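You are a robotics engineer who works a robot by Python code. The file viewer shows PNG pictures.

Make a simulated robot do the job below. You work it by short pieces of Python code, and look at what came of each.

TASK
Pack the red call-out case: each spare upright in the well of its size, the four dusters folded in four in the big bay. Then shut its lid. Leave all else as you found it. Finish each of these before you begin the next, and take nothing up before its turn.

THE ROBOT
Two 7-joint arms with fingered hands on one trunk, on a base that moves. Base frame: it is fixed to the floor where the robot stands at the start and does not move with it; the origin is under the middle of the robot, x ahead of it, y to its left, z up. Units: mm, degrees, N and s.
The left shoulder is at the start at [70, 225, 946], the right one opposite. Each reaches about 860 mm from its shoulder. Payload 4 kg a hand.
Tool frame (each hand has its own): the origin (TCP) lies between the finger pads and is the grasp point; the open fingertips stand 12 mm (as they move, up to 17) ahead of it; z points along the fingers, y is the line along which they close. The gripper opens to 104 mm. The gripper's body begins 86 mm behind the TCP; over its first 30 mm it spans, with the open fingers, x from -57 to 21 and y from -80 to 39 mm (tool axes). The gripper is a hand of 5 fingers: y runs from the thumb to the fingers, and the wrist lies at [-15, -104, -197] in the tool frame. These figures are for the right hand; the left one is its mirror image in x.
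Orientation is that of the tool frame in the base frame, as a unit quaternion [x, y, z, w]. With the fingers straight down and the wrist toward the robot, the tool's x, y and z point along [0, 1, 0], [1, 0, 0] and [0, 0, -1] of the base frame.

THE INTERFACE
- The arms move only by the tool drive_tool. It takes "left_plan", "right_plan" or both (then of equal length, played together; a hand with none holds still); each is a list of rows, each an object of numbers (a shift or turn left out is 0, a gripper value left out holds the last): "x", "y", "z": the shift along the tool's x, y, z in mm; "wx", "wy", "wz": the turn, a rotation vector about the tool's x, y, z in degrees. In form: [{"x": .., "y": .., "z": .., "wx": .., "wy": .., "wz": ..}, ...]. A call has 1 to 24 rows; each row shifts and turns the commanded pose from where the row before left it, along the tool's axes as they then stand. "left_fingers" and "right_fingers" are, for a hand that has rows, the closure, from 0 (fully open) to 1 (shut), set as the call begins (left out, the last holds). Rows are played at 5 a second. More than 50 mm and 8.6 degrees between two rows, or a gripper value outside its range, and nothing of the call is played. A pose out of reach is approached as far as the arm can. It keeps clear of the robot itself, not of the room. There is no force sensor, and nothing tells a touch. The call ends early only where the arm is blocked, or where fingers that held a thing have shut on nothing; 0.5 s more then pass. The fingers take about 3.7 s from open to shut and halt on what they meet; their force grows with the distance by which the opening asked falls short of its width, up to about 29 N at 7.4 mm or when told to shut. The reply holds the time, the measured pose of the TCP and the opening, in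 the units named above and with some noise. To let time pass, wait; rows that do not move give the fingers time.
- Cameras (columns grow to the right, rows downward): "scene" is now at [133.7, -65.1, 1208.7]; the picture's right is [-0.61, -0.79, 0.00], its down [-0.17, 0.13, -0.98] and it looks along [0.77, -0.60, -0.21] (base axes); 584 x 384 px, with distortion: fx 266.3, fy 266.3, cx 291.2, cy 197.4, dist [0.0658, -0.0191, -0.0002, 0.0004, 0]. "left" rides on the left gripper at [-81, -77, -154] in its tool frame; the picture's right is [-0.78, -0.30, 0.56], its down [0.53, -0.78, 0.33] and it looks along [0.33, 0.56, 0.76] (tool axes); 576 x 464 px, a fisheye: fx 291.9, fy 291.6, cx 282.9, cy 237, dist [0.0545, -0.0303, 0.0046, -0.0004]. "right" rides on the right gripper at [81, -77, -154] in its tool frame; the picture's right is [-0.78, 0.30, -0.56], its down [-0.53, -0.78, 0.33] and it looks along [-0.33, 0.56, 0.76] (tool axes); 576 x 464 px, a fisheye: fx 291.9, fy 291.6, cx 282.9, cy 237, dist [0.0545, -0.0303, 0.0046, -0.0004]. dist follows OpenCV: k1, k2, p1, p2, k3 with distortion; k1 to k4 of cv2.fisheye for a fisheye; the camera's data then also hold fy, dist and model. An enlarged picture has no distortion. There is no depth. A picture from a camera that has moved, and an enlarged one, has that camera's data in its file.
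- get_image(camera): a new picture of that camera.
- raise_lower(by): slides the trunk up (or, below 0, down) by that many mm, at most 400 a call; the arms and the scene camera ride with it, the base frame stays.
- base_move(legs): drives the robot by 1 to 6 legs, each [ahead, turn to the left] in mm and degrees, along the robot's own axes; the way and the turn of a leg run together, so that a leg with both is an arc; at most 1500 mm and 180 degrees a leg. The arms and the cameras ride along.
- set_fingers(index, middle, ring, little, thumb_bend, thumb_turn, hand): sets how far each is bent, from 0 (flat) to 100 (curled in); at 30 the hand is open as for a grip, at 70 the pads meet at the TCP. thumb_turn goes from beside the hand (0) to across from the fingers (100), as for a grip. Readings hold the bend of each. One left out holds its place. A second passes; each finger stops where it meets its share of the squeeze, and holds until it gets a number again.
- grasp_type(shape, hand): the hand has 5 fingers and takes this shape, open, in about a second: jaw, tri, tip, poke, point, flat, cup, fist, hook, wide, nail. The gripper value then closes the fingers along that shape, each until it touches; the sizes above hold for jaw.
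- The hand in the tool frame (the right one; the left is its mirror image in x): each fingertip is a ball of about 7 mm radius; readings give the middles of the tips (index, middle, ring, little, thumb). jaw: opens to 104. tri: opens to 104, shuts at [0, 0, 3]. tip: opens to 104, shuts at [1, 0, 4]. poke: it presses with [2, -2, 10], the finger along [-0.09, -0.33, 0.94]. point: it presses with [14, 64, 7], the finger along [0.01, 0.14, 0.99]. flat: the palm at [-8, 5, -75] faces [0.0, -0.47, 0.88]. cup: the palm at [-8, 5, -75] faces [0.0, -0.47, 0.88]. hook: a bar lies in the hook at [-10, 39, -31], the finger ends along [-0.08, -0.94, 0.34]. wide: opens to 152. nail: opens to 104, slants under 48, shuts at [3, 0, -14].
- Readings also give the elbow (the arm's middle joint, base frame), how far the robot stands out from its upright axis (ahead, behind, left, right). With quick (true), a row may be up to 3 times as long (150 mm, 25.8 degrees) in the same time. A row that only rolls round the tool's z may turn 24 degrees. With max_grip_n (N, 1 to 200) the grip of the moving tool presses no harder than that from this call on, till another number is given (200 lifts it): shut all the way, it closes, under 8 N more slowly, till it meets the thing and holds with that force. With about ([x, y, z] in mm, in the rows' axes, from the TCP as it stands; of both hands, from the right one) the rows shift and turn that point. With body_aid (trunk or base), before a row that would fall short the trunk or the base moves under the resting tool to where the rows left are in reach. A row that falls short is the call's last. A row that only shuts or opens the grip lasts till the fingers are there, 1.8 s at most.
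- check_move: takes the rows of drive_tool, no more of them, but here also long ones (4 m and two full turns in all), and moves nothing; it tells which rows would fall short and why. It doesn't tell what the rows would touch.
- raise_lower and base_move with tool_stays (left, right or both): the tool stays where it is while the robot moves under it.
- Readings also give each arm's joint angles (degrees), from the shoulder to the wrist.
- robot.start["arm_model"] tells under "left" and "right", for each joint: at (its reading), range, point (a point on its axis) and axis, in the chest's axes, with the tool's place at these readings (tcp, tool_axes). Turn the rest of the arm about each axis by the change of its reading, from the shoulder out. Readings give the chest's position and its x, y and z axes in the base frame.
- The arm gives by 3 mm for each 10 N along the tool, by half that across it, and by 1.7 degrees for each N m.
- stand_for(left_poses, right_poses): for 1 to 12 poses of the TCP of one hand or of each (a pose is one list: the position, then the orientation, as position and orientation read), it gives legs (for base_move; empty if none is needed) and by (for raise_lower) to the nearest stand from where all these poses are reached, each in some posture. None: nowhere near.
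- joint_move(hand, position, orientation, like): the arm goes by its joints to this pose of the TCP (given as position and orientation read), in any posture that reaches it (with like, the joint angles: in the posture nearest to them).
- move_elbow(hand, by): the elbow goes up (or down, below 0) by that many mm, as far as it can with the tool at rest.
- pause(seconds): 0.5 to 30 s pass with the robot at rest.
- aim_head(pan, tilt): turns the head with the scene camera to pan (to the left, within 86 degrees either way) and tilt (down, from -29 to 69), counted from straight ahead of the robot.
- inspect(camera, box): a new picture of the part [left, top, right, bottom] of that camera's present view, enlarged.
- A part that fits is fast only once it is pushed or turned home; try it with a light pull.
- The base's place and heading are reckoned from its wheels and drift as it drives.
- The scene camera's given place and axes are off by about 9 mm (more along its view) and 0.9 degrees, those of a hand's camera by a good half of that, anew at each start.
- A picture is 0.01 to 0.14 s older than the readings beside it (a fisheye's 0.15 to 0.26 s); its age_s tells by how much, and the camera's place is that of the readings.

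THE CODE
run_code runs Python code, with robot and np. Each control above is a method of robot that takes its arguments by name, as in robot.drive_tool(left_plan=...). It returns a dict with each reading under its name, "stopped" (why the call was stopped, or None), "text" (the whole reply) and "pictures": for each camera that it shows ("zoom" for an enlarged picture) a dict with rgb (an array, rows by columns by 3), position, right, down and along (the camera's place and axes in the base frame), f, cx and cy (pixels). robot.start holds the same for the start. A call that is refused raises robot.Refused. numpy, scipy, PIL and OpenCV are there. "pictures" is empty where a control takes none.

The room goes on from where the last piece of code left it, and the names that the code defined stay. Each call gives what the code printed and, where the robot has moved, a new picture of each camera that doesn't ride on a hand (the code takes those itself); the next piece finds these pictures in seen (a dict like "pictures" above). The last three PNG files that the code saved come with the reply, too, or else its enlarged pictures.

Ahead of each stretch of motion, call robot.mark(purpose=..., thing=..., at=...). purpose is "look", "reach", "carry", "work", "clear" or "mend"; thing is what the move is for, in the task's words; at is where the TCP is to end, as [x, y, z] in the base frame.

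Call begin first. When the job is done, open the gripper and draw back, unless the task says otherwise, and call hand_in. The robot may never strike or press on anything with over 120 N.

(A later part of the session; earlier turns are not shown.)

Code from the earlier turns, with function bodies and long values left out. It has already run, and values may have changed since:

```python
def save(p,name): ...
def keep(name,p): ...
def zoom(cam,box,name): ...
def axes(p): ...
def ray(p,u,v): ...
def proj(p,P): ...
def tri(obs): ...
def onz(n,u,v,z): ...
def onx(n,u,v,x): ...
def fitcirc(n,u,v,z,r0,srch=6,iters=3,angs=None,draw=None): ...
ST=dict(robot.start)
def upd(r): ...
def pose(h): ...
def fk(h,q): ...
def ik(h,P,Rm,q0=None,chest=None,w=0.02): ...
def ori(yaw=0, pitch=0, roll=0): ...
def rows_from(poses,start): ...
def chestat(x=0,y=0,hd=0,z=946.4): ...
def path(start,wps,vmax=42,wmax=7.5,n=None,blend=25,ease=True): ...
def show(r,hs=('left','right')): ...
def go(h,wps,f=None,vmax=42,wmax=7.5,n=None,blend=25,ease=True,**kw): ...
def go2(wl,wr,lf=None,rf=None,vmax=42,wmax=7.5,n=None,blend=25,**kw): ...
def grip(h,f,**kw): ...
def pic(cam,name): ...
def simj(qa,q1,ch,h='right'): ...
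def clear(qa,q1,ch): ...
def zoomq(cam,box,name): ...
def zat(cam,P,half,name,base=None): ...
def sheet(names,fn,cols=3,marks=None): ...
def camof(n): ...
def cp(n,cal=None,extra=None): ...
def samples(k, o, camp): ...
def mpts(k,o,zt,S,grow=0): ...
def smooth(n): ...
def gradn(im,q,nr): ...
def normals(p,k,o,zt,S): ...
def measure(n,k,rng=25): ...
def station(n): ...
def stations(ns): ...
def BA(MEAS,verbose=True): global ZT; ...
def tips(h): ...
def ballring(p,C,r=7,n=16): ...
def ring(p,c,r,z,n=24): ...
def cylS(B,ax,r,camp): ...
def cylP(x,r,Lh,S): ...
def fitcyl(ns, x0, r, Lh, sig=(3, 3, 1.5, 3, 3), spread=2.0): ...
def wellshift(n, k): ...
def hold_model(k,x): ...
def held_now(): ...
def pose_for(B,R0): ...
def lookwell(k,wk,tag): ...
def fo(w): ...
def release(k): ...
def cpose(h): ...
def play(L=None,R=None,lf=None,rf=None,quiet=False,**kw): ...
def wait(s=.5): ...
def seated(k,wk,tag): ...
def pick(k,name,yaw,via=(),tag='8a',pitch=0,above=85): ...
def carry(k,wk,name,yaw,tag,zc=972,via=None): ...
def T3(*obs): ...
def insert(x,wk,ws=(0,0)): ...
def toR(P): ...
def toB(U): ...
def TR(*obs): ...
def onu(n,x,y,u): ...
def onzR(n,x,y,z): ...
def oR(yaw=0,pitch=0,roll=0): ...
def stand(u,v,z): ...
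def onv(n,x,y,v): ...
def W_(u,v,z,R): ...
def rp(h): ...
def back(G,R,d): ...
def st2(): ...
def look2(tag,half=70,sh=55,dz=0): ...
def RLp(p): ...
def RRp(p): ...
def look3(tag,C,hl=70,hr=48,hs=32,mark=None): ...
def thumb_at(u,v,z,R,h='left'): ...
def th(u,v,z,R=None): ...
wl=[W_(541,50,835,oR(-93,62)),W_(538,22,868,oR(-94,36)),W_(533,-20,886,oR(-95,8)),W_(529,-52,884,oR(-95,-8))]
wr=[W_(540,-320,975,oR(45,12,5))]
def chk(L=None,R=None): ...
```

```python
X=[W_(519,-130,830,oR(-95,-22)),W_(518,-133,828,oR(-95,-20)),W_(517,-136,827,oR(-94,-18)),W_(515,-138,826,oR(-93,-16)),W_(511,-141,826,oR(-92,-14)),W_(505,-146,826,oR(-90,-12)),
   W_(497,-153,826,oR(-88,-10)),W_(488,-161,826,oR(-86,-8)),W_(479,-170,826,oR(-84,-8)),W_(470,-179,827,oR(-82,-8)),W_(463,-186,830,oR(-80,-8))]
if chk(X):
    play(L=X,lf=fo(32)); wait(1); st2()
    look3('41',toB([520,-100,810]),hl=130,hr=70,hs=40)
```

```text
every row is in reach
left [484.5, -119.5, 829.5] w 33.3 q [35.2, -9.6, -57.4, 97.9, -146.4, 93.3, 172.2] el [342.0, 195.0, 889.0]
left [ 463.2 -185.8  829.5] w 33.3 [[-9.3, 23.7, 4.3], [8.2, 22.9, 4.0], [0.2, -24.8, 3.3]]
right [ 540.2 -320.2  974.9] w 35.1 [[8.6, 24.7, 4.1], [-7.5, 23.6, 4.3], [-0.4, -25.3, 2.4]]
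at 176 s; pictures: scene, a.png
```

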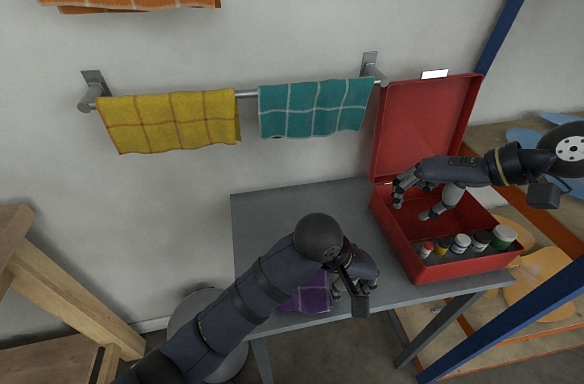

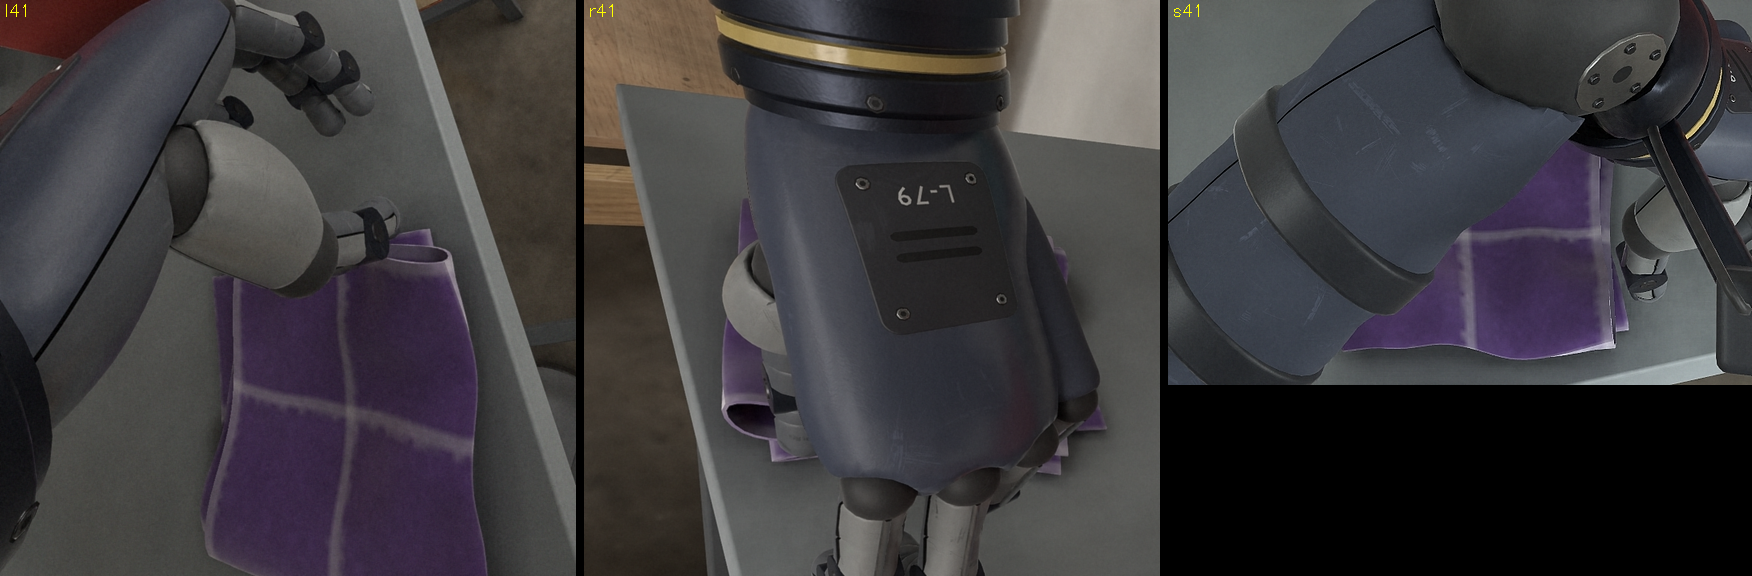

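```python
def chest_now(): return (np.array(ST['chest position']),np.array(ST['chest axes']).T)
def simj(h,qa,q1,n=10):
    c,cR=chest_now(); sx=1 if h=='right' else -1
    for t in np.linspace(0,1,n):
        p,R,pts=fk(h,np.array(qa)+(np.array(q1)-qa)*t); f=lambda x:toR(cR@x+c).round()
        print('tcp',f(p),'el',f(pts[3]),'wr',f(pts[5]),'cam',f(p+R@[81*sx,-77,-154]),'z',toR(cR@R[:,2]))
Pm,Rm=W_(490,-90,960,oR(-95,5))
qm,e,el,wr=ik('left',Pm,Rm);print(qm,e)
P1,R1=W_(540,170,1040,oR(-35,12))
q1,e,el,wr=ik('left',P1,R1,q0=[90,45,-95,115,45,-65,80]);print(q1,e)
simj('left',qm,q1)
```

```text
[  42.17   -0.83  -35.81  111.85 -118.57  104.12  158.94] 0.005713450869800393
[ 99.63  74.55 -85.32 137.1   76.06 -55.16  35.14] 0.019223351762870943
tcp [490. -90. 960.] el [405. 201. 913.] wr [ 515.   29. 1147.] cam [ 417.    7. 1107.] z [-0.01 -0.09 -1.  ]
tcp [ 455. -110. 1006.] el [428. 247. 940.] wr [ 508.   43. 1160.] cam [ 411.   42. 1111.] z [ 0.03 -0.36 -0.93]
tcp [ 414. -114. 1060.] el [442. 294. 973.] wr [ 502.   60. 1169.] cam [ 406.   67. 1118.] z [-0.07 -0.6  -0.8 ]
tcp [ 390. -108. 1120.] el [ 447.  339. 1010.] wr [ 497.   81. 1176.] cam [ 398.   82. 1131.] z [-0.17 -0.77 -0.62]
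tcp [ 401.  -98. 1178.] el [ 441.  381. 1048.] wr [ 491.  106. 1183.] cam [ 388.   90. 1152.] z [-0.15 -0.89 -0.43]
tcp [ 449.  -85. 1216.] el [ 424.  420. 1084.] wr [ 485.  135. 1189.] cam [ 386.   91. 1176.] z [ 0.02 -0.94 -0.33]
tcp [ 518.  -53. 1215.] el [ 398.  456. 1116.] wr [ 477.  166. 1196.] cam [ 397.   93. 1195.] z [ 0.27 -0.88 -0.38]
tcp [ 576.    6. 1175.] el [ 363.  486. 1142.] wr [ 466.  199. 1202.] cam [ 414.  103. 1200.] z [ 0.45 -0.68 -0.57]
tcp [ 589.   88. 1108.] el [ 322.  511. 1159.] wr [ 450.  232. 1208.] cam [ 422.  129. 1190.] z [ 0.43 -0.39 -0.82]
tcp [ 540.  170. 1040.] el [ 277.  530. 1166.] wr [ 431.  264. 1211.] cam [ 406.  165. 1175.] z [ 0.17 -0.12 -0.98]
at 176 s; pictures: none, as the robot has not moved
```

```python
P1,R1=W_(590,130,990,oR(-35,12))
robot.mark(purpose='clear',thing='purple duster',at=P1.tolist())
go('left',[W_(466,-180,870,oR(-84,-5)),(Pm,Rm)],vmax=34)
q1,e,el,wr=ik('left',P1,R1,q0=[88,45,-90,115,55,-60,60]);print(q1,e)
r=upd(robot.joint_move(hand='left',position=P1.tolist(),orientation=R1.as_quat().tolist(),like=q1.tolist())); show(r); wait()
look3('42',toB([520,-95,810]),hl=65,hr=70,hs=36)
```

```text
left [497.3, -21.7, 960.7] w 33.3 q [50.0, 7.7, -44.9, 111.7, -110.1, 93.4, 164.3] el [394.0, 305.0, 945.0]
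[ 91.29  62.66 -88.26 129.35  61.89 -51.67  42.09] 0.007207091547954309
left [565.9, 210.4, 990.0] w 33.3 q [88.4, 62.6, -85.6, 129.5, 61.1, -52.6, 41.8] el [268.0, 544.0, 1146.0]
right [579.5, -241.9, 975.0] w 35.1 q [33.3, 94.9, -36.9, 119.5, 118.0, -41.4, -28.9] el [252.0, -533.0, 1172.0]
at 183 s; pictures: scene, a.png
```

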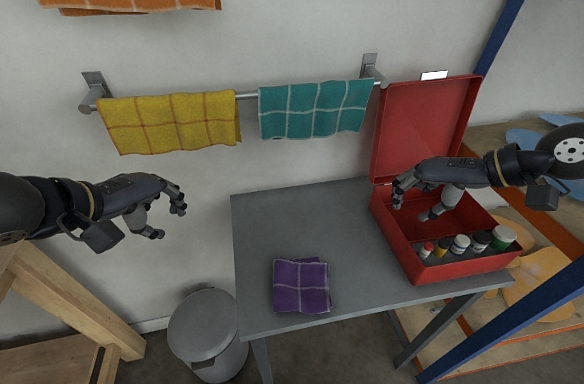

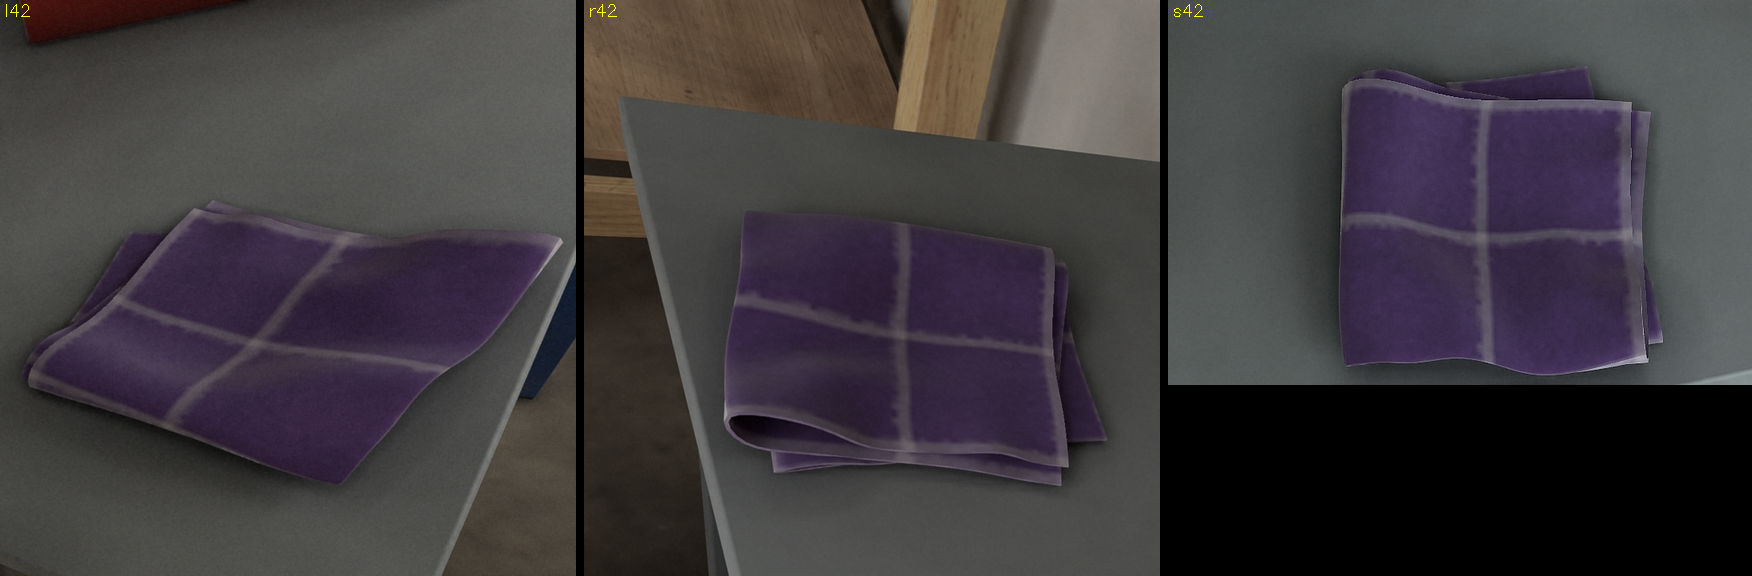

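```python
print(ST['robot x, y, heading'],ST['chest position'])
print('crease mid',TR(('l42',168,428),('s42',1343-1168,220)),'centre',TR(('l42',255,345),('r42',899-584,333),('s42',1483-1168,240)))
print('crease near',TR(('l42',342,485),('s42',1345-1168,365)),'far',TR(('l42',30,382),('s42',1344-1168,90)))
print('top corners',TR(('l42',193,209),('r42',1068-584,466),('s42',1631-1168,102)),'bottom',TR(('l42',128,234),('r42',1106-584,439),('s42',1588-1168,68)))
print('table corner',onzR('r42',622-584,97,797))
zat('scene',toB([600,-450,840]),60,'s42b');zat('left',toB([600,-450,840]),60,'l42b');pic('right','r42f');pic('scene','s42f')
sheet(['s42b','l42b','r42f'],'a.png',3)
```

```text
[104.4, 5.3, 8.2] [101.4, 6.4, 1149.1]
crease mid (array([519.4, -39.2, 811.5]), [1.3, 1.3]) centre (array([506. , -93.8, 802. ]), [0.4, 0.7, 0.7])
crease near (array([463.9, -31.4, 809.3]), [0.3, 0.3]) far (array([580.9, -49.6, 808.8]), [0.3, 0.3])
top corners (array([ 552.8, -171.4,  804.1]), [0.1, 0.1, 0.2]) bottom (array([ 576.3, -158.1,  799.9]), [0.4, 0.4, 0.7])
table corner [436.3  40.8 797. ]
at 183 s; pictures: r42f.png, s42f.png, a.png
```

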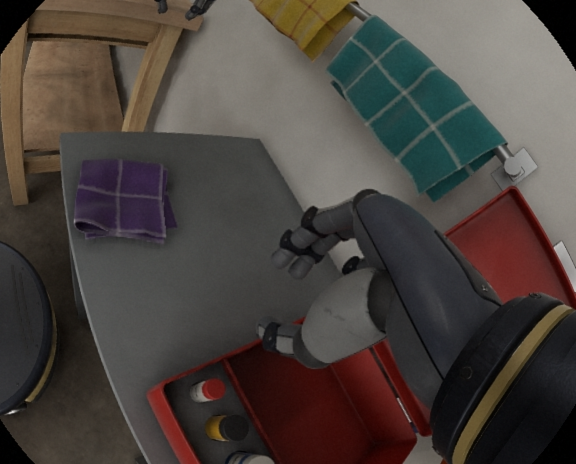

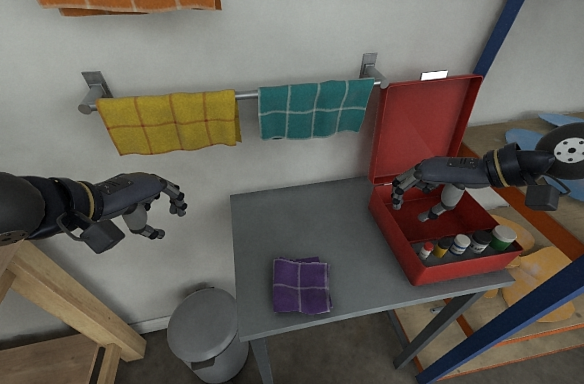

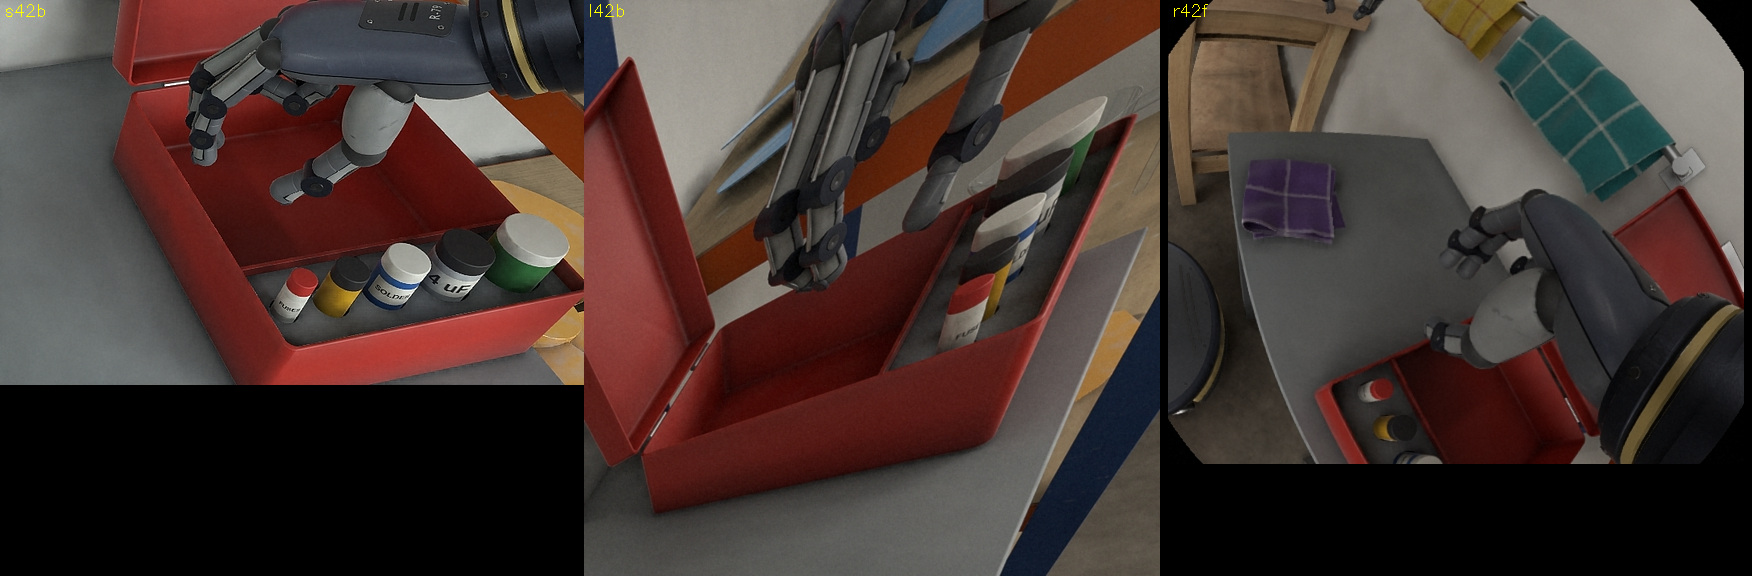

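```python
print('floor BR',TR(('r42f',378,445),('l42b',722-584,388)),'floor BL?',onzR('s42b',180,163,802))
print('rim BL',TR(('s42b',134,95),('l42b',644-584,455)),'rim FL',TR(('s42b',292,349),('l42b',1040-584,330),('r42f',149,392)))
print('rim BR',TR(('r42f',417,439),('l42b',722-584,328)))
print('divider L',TR(('s42b',243,270),('r42f',226,360)),'div R',onzR('s42b',507,203,872))
RP=oR(97,-3,0)
wr=[W_(530,-160,930,oR(75,5)),W_(521,-57,850,RP),W_(521,-57,814,RP),W_(521,-80,950,RP),W_(540,-300,1040,oR(40,0)),W_(545,-450,1030,oR(0,0)),W_(560,-450,910,oR(0,0)),W_(648,-450,822,oR(0,0))]
chk(None,wr)
q=ST['right_joint angles']
for P,R in wr:
    q,e,el,w_=ik('right',P,R,q0=q);print(q.round(),round(e,1),toR(el).round(),toR(w_).round())
```

```text
floor BR (array([ 706.2, -561.2,  808.3]), [1.9, 1.9]) floor BL? [ 684.6 -393.5  802. ]
rim BL (array([ 701.8, -340.5,  876.9]), [0.7, 0.7]) rim FL (array([ 460.4, -341.1,  872.7]), [5.3, 2.1, 5.7])
rim BR (array([ 702.7, -557.1,  878.1]), [0.7, 0.7])
divider L (array([ 527.5, -342. ,  875.2]), [0.8, 0.8]) div R [ 543.6 -563.6  872. ]
every row is in reach
[ 52.  61. -51. 122.  93. -64. -23.] 0.0 [ 317. -513. 1052.] [ 513. -281. 1117.]
[ 56.  37. -66. 111.  84. -72. -33.] 0.0 [ 402. -419. 1003.] [ 547. -148. 1052.]
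[ 53.  37. -68. 108.  81. -69. -36.] 0.0 [ 394. -417.  989.] [ 547. -148. 1016.]
[ 66.  40. -59. 114.  95. -80. -29.] 0.0 [ 415. -433. 1050.] [ 547. -171. 1152.]
[ 69.  82. -50. 122.  97. -71.   1.] 0.0 [ 235. -557. 1139.] [ 470. -379. 1237.]
[ 67.  97. -54. 118.  84. -66.  24.] 0.0 [ 151. -562. 1170.] [ 441. -465. 1227.]
[ 57.  95. -67. 117.  70. -47.  31.] 0.0 [ 166. -563. 1162.] [ 456. -465. 1107.]
[ 55.  76. -70.  96.  62. -42.  29.] 0.0 [ 255. -548. 1098.] [ 544. -465. 1019.]
at 183 s; pictures: scene
```

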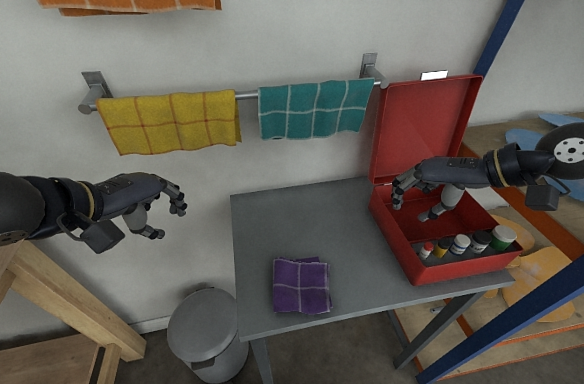

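```python
RP=oR(81,-4,0)
robot.mark(purpose='reach',thing='purple duster',at=toB([518,-56,813]).tolist())
r=upd(robot.grasp_type(shape='tip',hand='right')); print(r['right_fingertips'])
go('right',[W_(525,-130,915,oR(72,0)),W_(518,-56,865,RP),W_(518,-56,835,RP)],f=fo(44),vmax=30)
print(ST['right_fingertips'])
go('right',[W_(518,-56,812.5,RP)],n=4); wait(); st2()
look3('43',toB([518,-56,812]),hl=48,hr=80,hs=32,mark='right')
```

```text
[[-0.5, 57.8, 1.3], [-8.9, -2.6, -45.3], [-25.2, -7.0, -56.2], [-37.5, -9.0, -61.5], [0.9, -59.5, 0.8]]
right [520.7, 17.0, 835.4] w 45.2 q [48.3, 37.2, -60.5, 116.2, 69.3, -72.4, -14.7] el [436.0, -361.0, 971.0]
[[-0.2, 29.2, 4.8], [-9.3, -4.4, -46.9], [-25.2, -7.0, -56.2], [-35.8, -7.7, -61.9], [0.4, -29.9, 2.7]]
right [520.8, 17.5, 814.1] w 45.2 q [46.2, 37.2, -61.5, 114.7, 67.5, -70.1, -16.4] el [430.0, -362.0, 963.0]
left [589.7 130.  989.8] w 33.3 [[-9.3, 23.7, 4.3], [8.2, 22.9, 4.0], [0.2, -24.8, 3.3]]
right [518.2 -55.3 814.1] w 45.2 [[-0.2, 29.2, 4.8], [-9.3, -4.4, -46.9], [0.4, -29.9, 2.7]]
at 188 s; pictures: scene, a.png
```

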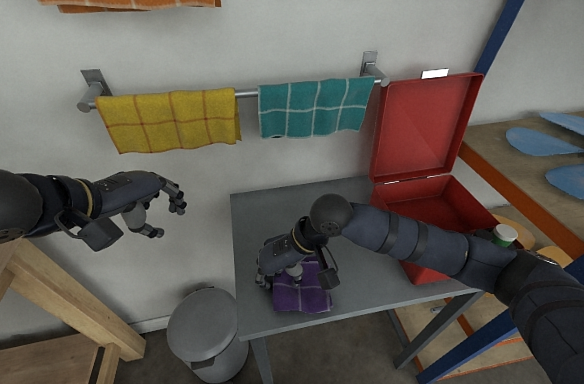

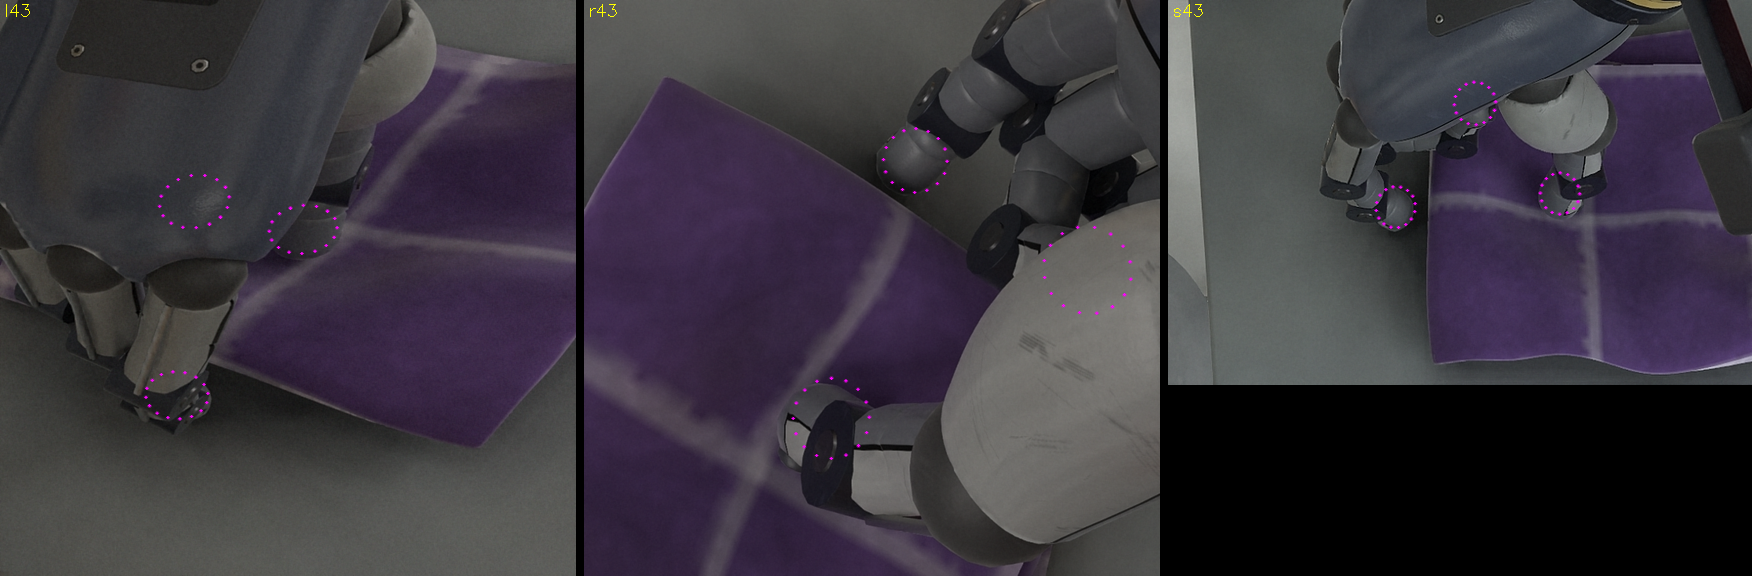

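```python
RP=oR(81,1,0)
play(R=[W_(518,-55.5,812,RP)])
grip('right',1,max_grip_n=10); wait(); st2()
look3('44',toB([518,-56,812]),hl=48,hr=80,hs=32)
```

```text
right [521.4, 16.2, 814.5] w 43.7 q [43.7, 39.6, -59.6, 115.1, 69.7, -65.3, -19.6] el [418.0, -375.0, 961.0]
right [521.5, 16.7, 813.9] w 0.0 q [43.6, 39.5, -59.6, 115.1, 69.6, -65.1, -19.6] el [418.0, -375.0, 960.0]
[[9.0, -1.8, 2.9], [-9.0, -4.6, -53.2], [-25.3, -7.2, -60.6], [-35.7, -6.9, -66.9], [-2.5, -9.4, 1.8]]
left [589.5 130.1 989.9] w 33.3 [[-9.3, 23.7, 4.3], [8.2, 22.9, 4.0], [0.2, -24.8, 3.3]]
right [519.  -56.  813.6] w 0.0 [[3.2, 0.7, 3.8], [-8.2, -2.1, -58.1], [-8.7, -7.7, 0.8]]
at 194 s; pictures: scene, a.png
```

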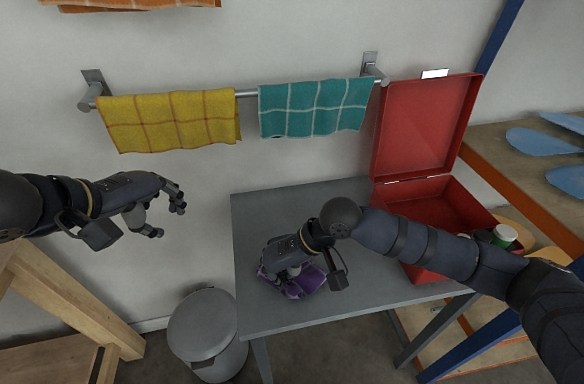

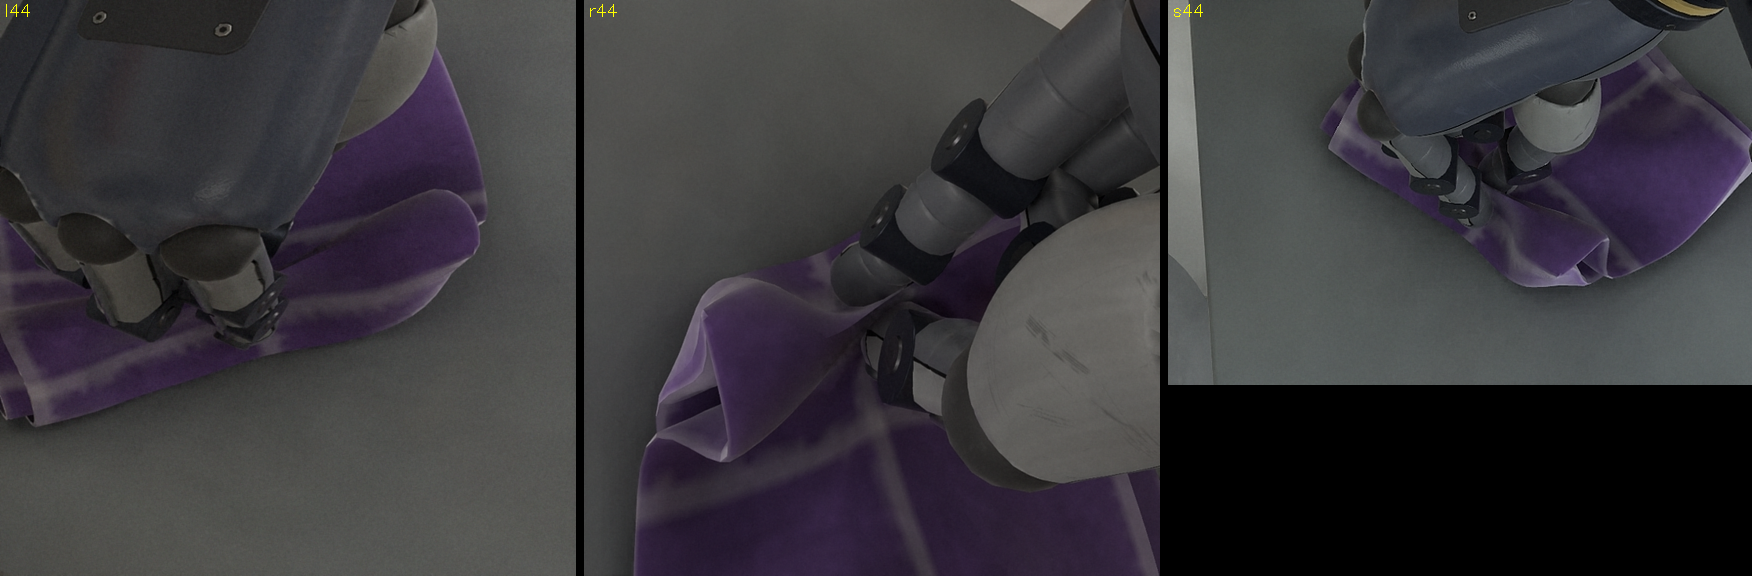

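```python
robot.mark(purpose='mend',thing='purple duster',at=toB([518,-70,880]).tolist())
X=[W_(519,-56,815,RP)]*5+[W_(519,-56,817,RP),W_(519,-56,821,RP),W_(519,-58,835,RP),W_(520,-64,858,RP),W_(520,-70,880,RP)]
play(R=X,rf=fo(44)); wait(1); st2()
look3('45',toB([520,-85,808]),hl=65,hr=110,hs=36)
```

```text
right [523.5, 2.4, 877.7] w 45.2 q [49.2, 41.9, -55.2, 119.7, 76.5, -71.2, -16.2] el [431.0, -385.0, 987.0]
left [589.9 130.  989.8] w 33.3 [[-9.3, 23.7, 4.3], [8.2, 22.9, 4.0], [0.2, -24.8, 3.3]]
right [518.8 -70.4 877.3] w 45.2 [[0.7, 29.1, 4.1], [-9.4, -4.4, -46.6], [0.3, -30.0, 3.2]]
at 198 s; pictures: scene, a.png
```

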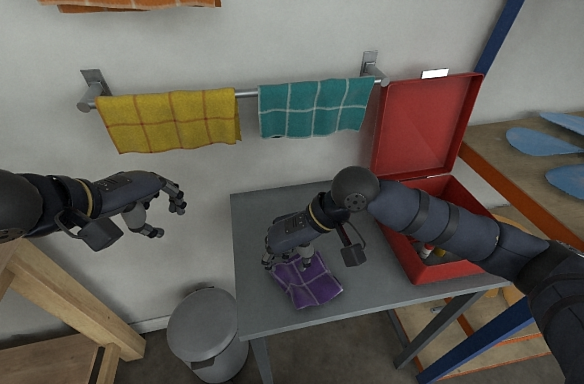

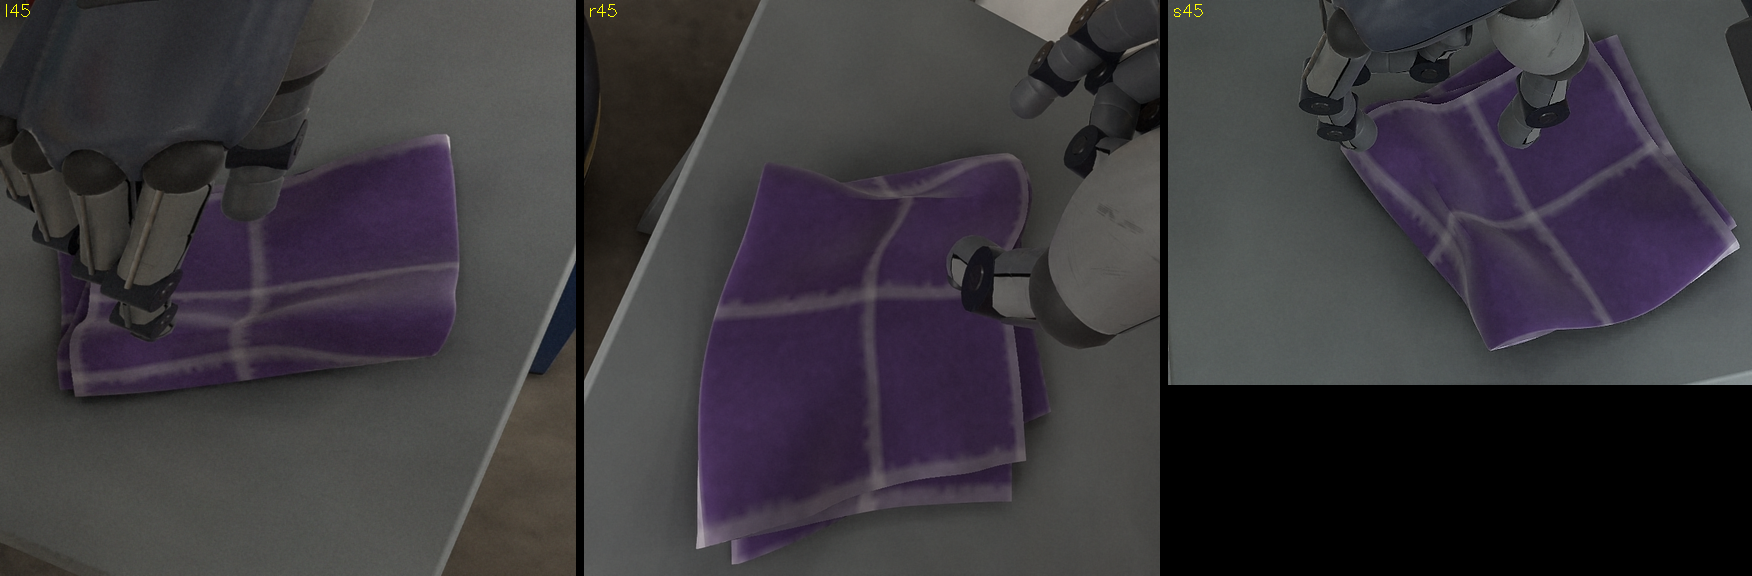

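```python
print('ridge',TR(('l45',250,320),('r45',908-584,200),('s45',1452-1168,215)))
print('line x crease',TR(('l45',240,354),('r45',886-584,190),('s45',1442-1168,250)))
print('crease bottom',TR(('l45',244,380),('s45',1430-1168,264)))
print('near',TR(('l45',436,355),('r45',766-584,165),('s45',1490-1168,349)),'far',TR(('l45',76,396),('s45',1346-1168,152)))
print('centre',TR(('l45',260,292),('r45',871-584,293),('s45',1532-1168,217)))
print('open',TR(('r45',699-584,547),('s45',1738-1168,246)),TR(('r45',1025-584,461),('s45',1588-1168,37)))
zat('left',toB([515,-62,808]),32,'l45a');zat('right',toB([515,-62,808]),55,'r45a');sheet(['l45a','r45a'],'a.png')
```

```text
ridge (array([505.7, -75.1, 827.1]), [1.4, 2.0, 2.5])
line x crease (array([504.3, -69.6, 806.9]), [2.1, 0.6, 2.5])
crease bottom (array([501.4, -62.8, 799.6]), [0.5, 0.5])
near (array([455.9, -77.6, 816.2]), [0.8, 0.7, 0.8]) far (array([555.8, -36.9, 801.2]), [0.1, 0.1])
centre (array([ 510.4, -107.3,  803. ]), [0.6, 0.8, 0.6])
open (array([ 477.9, -182.9,  811.1]), [0.6, 0.6]) (array([ 589.7, -152.3,  804.4]), [1.3, 1.3])
at 198 s; pictures: a.png
```

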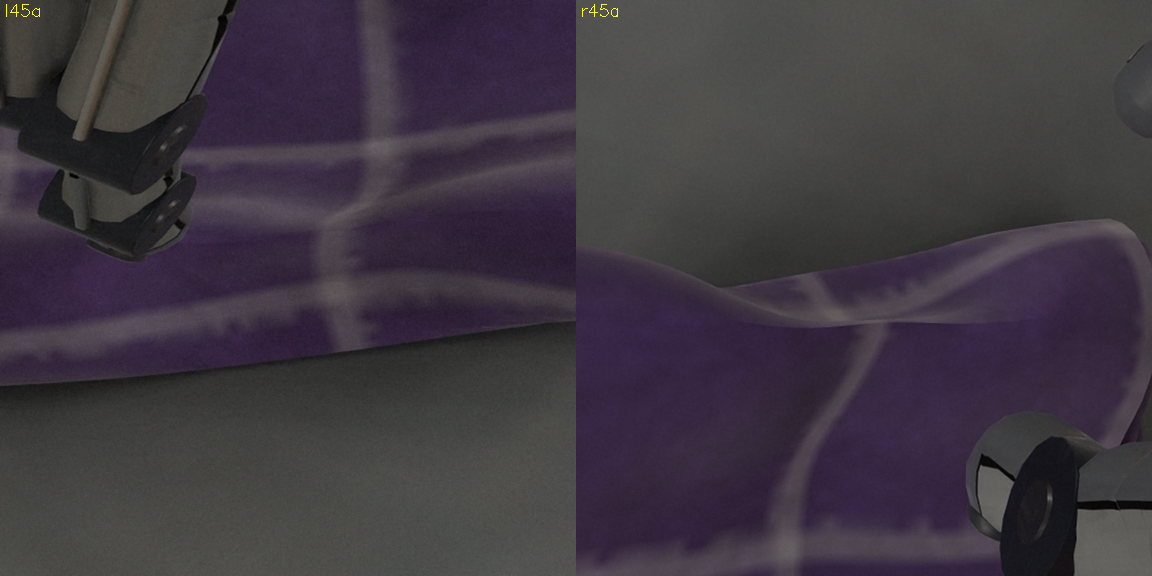

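```python
RP=oR(-29,8,0)
robot.mark(purpose='reach',thing='purple duster',at=toB([467,-84,814]).tolist())
wr=[W_(485,-80,870,oR(10,5)),W_(467,-84,845,RP)]
if chk(None,wr+[W_(467,-84,814,RP),W_(490,-100,960,RP),W_(540,-300,1070,oR(-35,5)),W_(555,-395,1060,oR(-45,0)),W_(655,-495,825,oR(-45,0))]):
    upd(robot.grasp_type(shape='tri',hand='right'))
    go('right',wr,f=fo(40),vmax=30)
    go('right',[W_(467,-84,814,RP)],n=4); wait(); st2()
    look3('46',toB([467,-84,812]),hl=40,hr=80,hs=32)
```

```text
every row is in reach
right [474.9, -18.9, 845.5] w 39.5 q [85.4, 13.8, -114.3, 133.7, 47.2, -115.2, 150.1] el [530.0, -222.0, 1112.0]
right [473.9, -18.1, 816.4] w 39.3 q [83.7, 12.5, -119.0, 131.0, 43.8, -112.2, 151.8] el [529.0, -215.0, 1101.0]
left [589.7 130.1 989.6] w 33.3 [[-9.3, 23.7, 4.3], [8.2, 22.9, 4.0], [0.2, -24.8, 3.3]]
right [467.4 -84.1 815.7] w 42.4 [[9.5, 26.6, 3.8], [-8.6, 27.0, 4.0], [-0.1, -28.3, 1.7]]
at 204 s; pictures: scene, a.png
```

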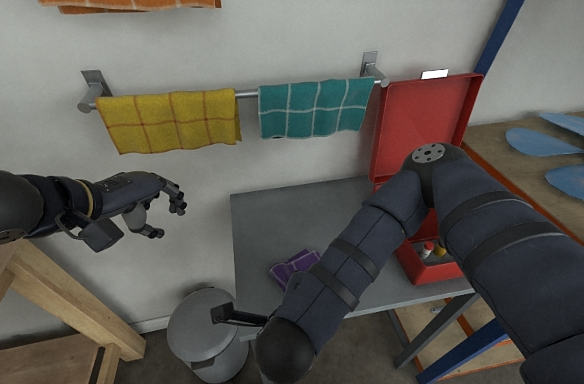

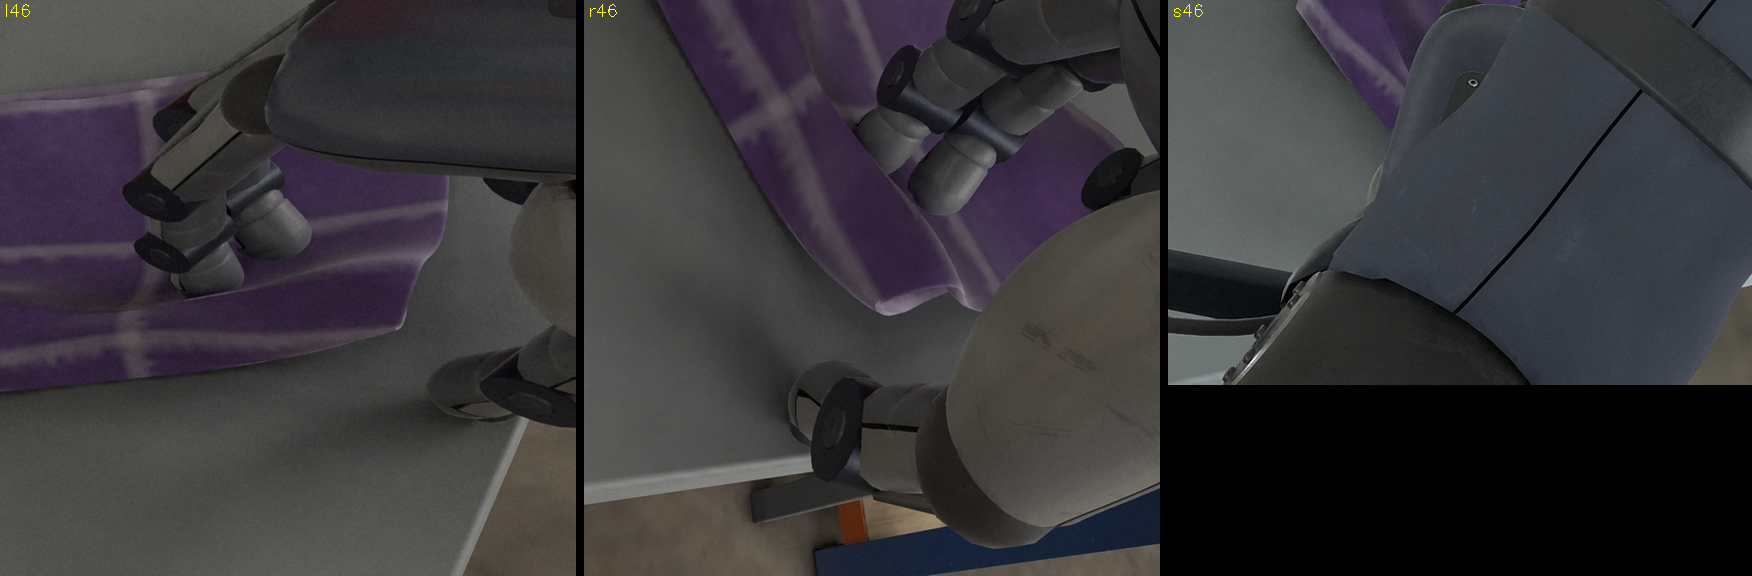

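```python
grip('right',1,max_grip_n=8); wait()
look3('47',toB([467,-84,812]),hl=40,hr=80,hs=32)
import shutil; shutil.copy('a.png','b.png')
robot.mark(purpose='carry',thing='purple duster',at=toB([655,-495,825]).tolist())
go('right',[W_(475,-88,840,RP),W_(520,-115,920,oR(-29,6)),W_(550,-150,1000,oR(-29,5))],vmax=22); wait(1); st2()
look3('48',pose('right')[0]-[0,0,70],hl=90,hr=110,hs=50)
```

```text
right [474.5, -18.1, 815.5] w 0.0 q [83.6, 12.4, -119.1, 130.8, 43.7, -112.2, 151.8] el [529.0, -215.0, 1101.0]
[[8.6, 0.9, 3.7], [-8.9, 6.0, 4.5], [-25.1, -6.6, -60.0], [-36.3, -7.9, -66.7], [-0.4, -13.2, 4.3]]
right [566.2, -72.9, 998.7] w 0.0 q [114.8, 35.3, -106.5, 131.8, 69.0, -98.5, 123.1] el [481.0, -344.0, 1259.0]
left [589.9 130.  989.7] w 33.3 [[-9.3, 23.7, 4.3], [8.2, 22.9, 4.0], [0.2, -24.8, 3.3]]
right [ 550.7 -150.9  998.6] w 0.0 [[8.1, 3.7, 3.9], [-8.9, 6.0, 4.5], [-0.5, -12.4, 5.0]]
at 212 s; pictures: scene, b.png, a.png
```

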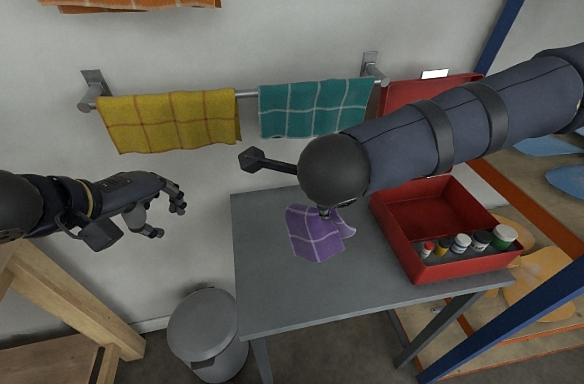

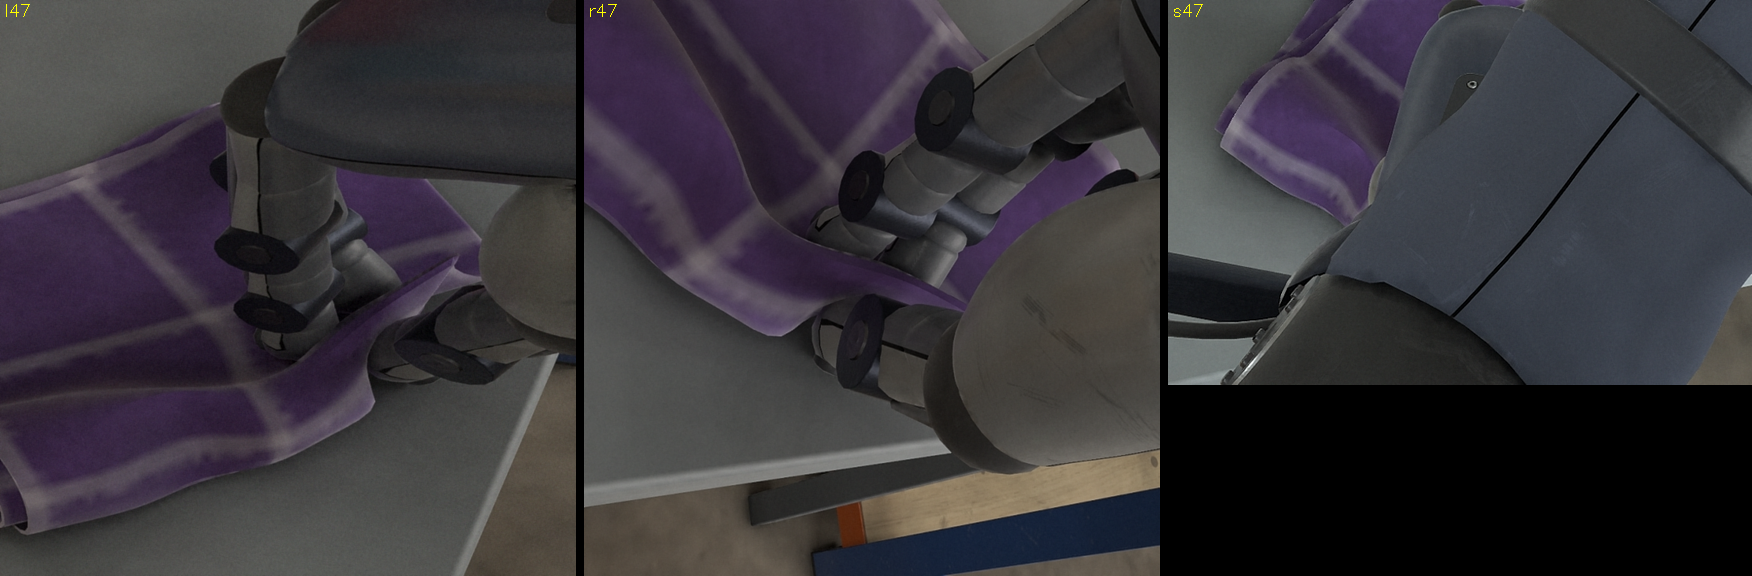

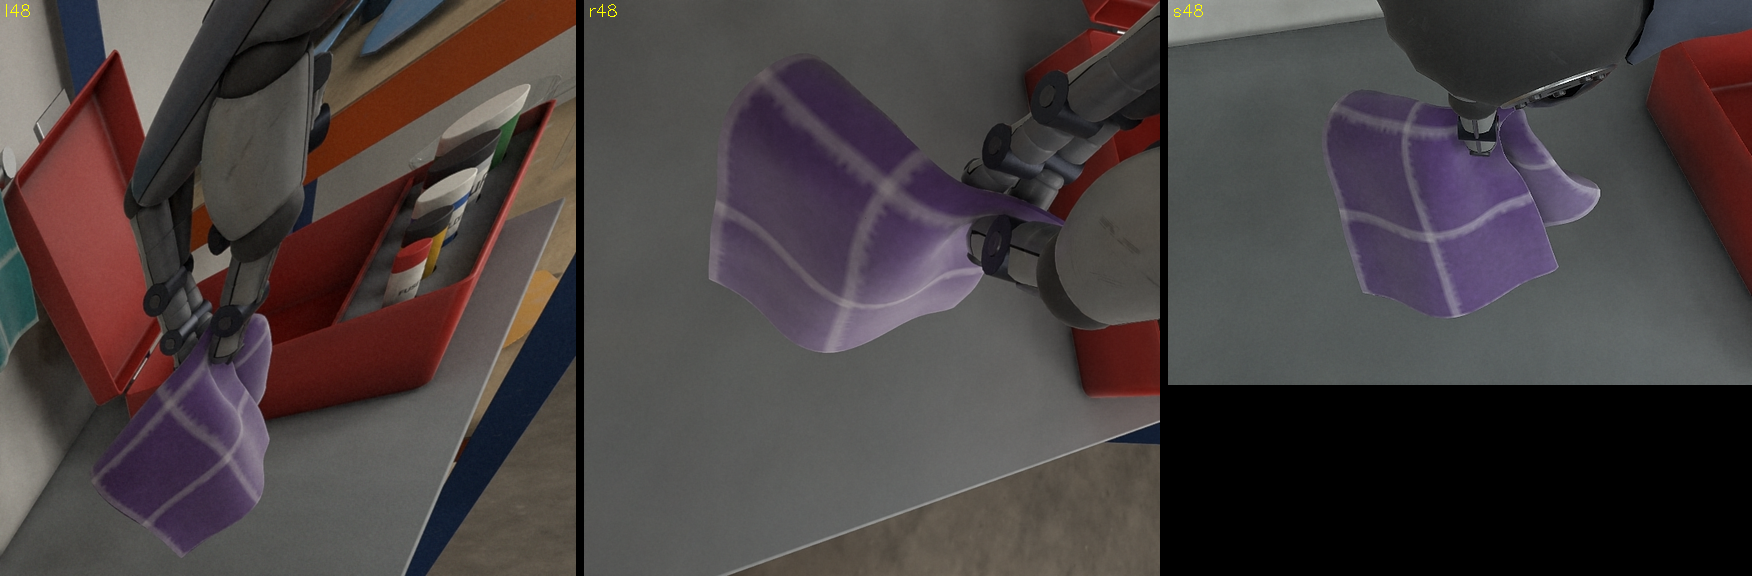

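```python
robot.mark(purpose='mend',thing='purple duster',at=toB([545,-200,822]).tolist())
wr=[W_(650,-115,985,oR(25,5)),W_(655,-112,950,oR(32,8)),W_(630,-132,895,oR(35,12)),W_(590,-163,850,oR(35,18)),W_(548,-197,824,oR(35,22))]
if chk(None,wr):
    go('right',wr[:2],vmax=25); wait()
    look3('49',pose('right')[0]-[0,0,70],hl=70,hr=110,hs=45); shutil.copy('a.png','b.png')
    go('right',wr[2:],vmax=15); wait(); st2()
    look3('50',toB([600,-140,810]),hl=65,hr=140,hs=40)
```

```text
every row is in reach
right [664.7, -20.0, 949.2] w 0.0 q [104.0, 46.6, -110.3, 113.9, 59.9, -42.7, 51.9] el [466.0, -399.0, 1198.0]
right [570.8, -119.1, 824.2] w 0.0 q [65.1, 74.6, -101.9, 128.8, -3.1, -24.4, 75.7] el [339.0, -503.0, 1097.0]
left [589.8 129.8 989.8] w 33.3 [[-9.3, 23.7, 4.3], [8.2, 22.9, 4.0], [0.2, -24.8, 3.3]]
right [ 548.7 -197.4  824.2] w 0.0 [[8.1, 3.7, 3.9], [-9.4, 5.1, 3.9], [0.8, -11.5, 4.5]]
at 219 s; pictures: scene, b.png, a.png
```

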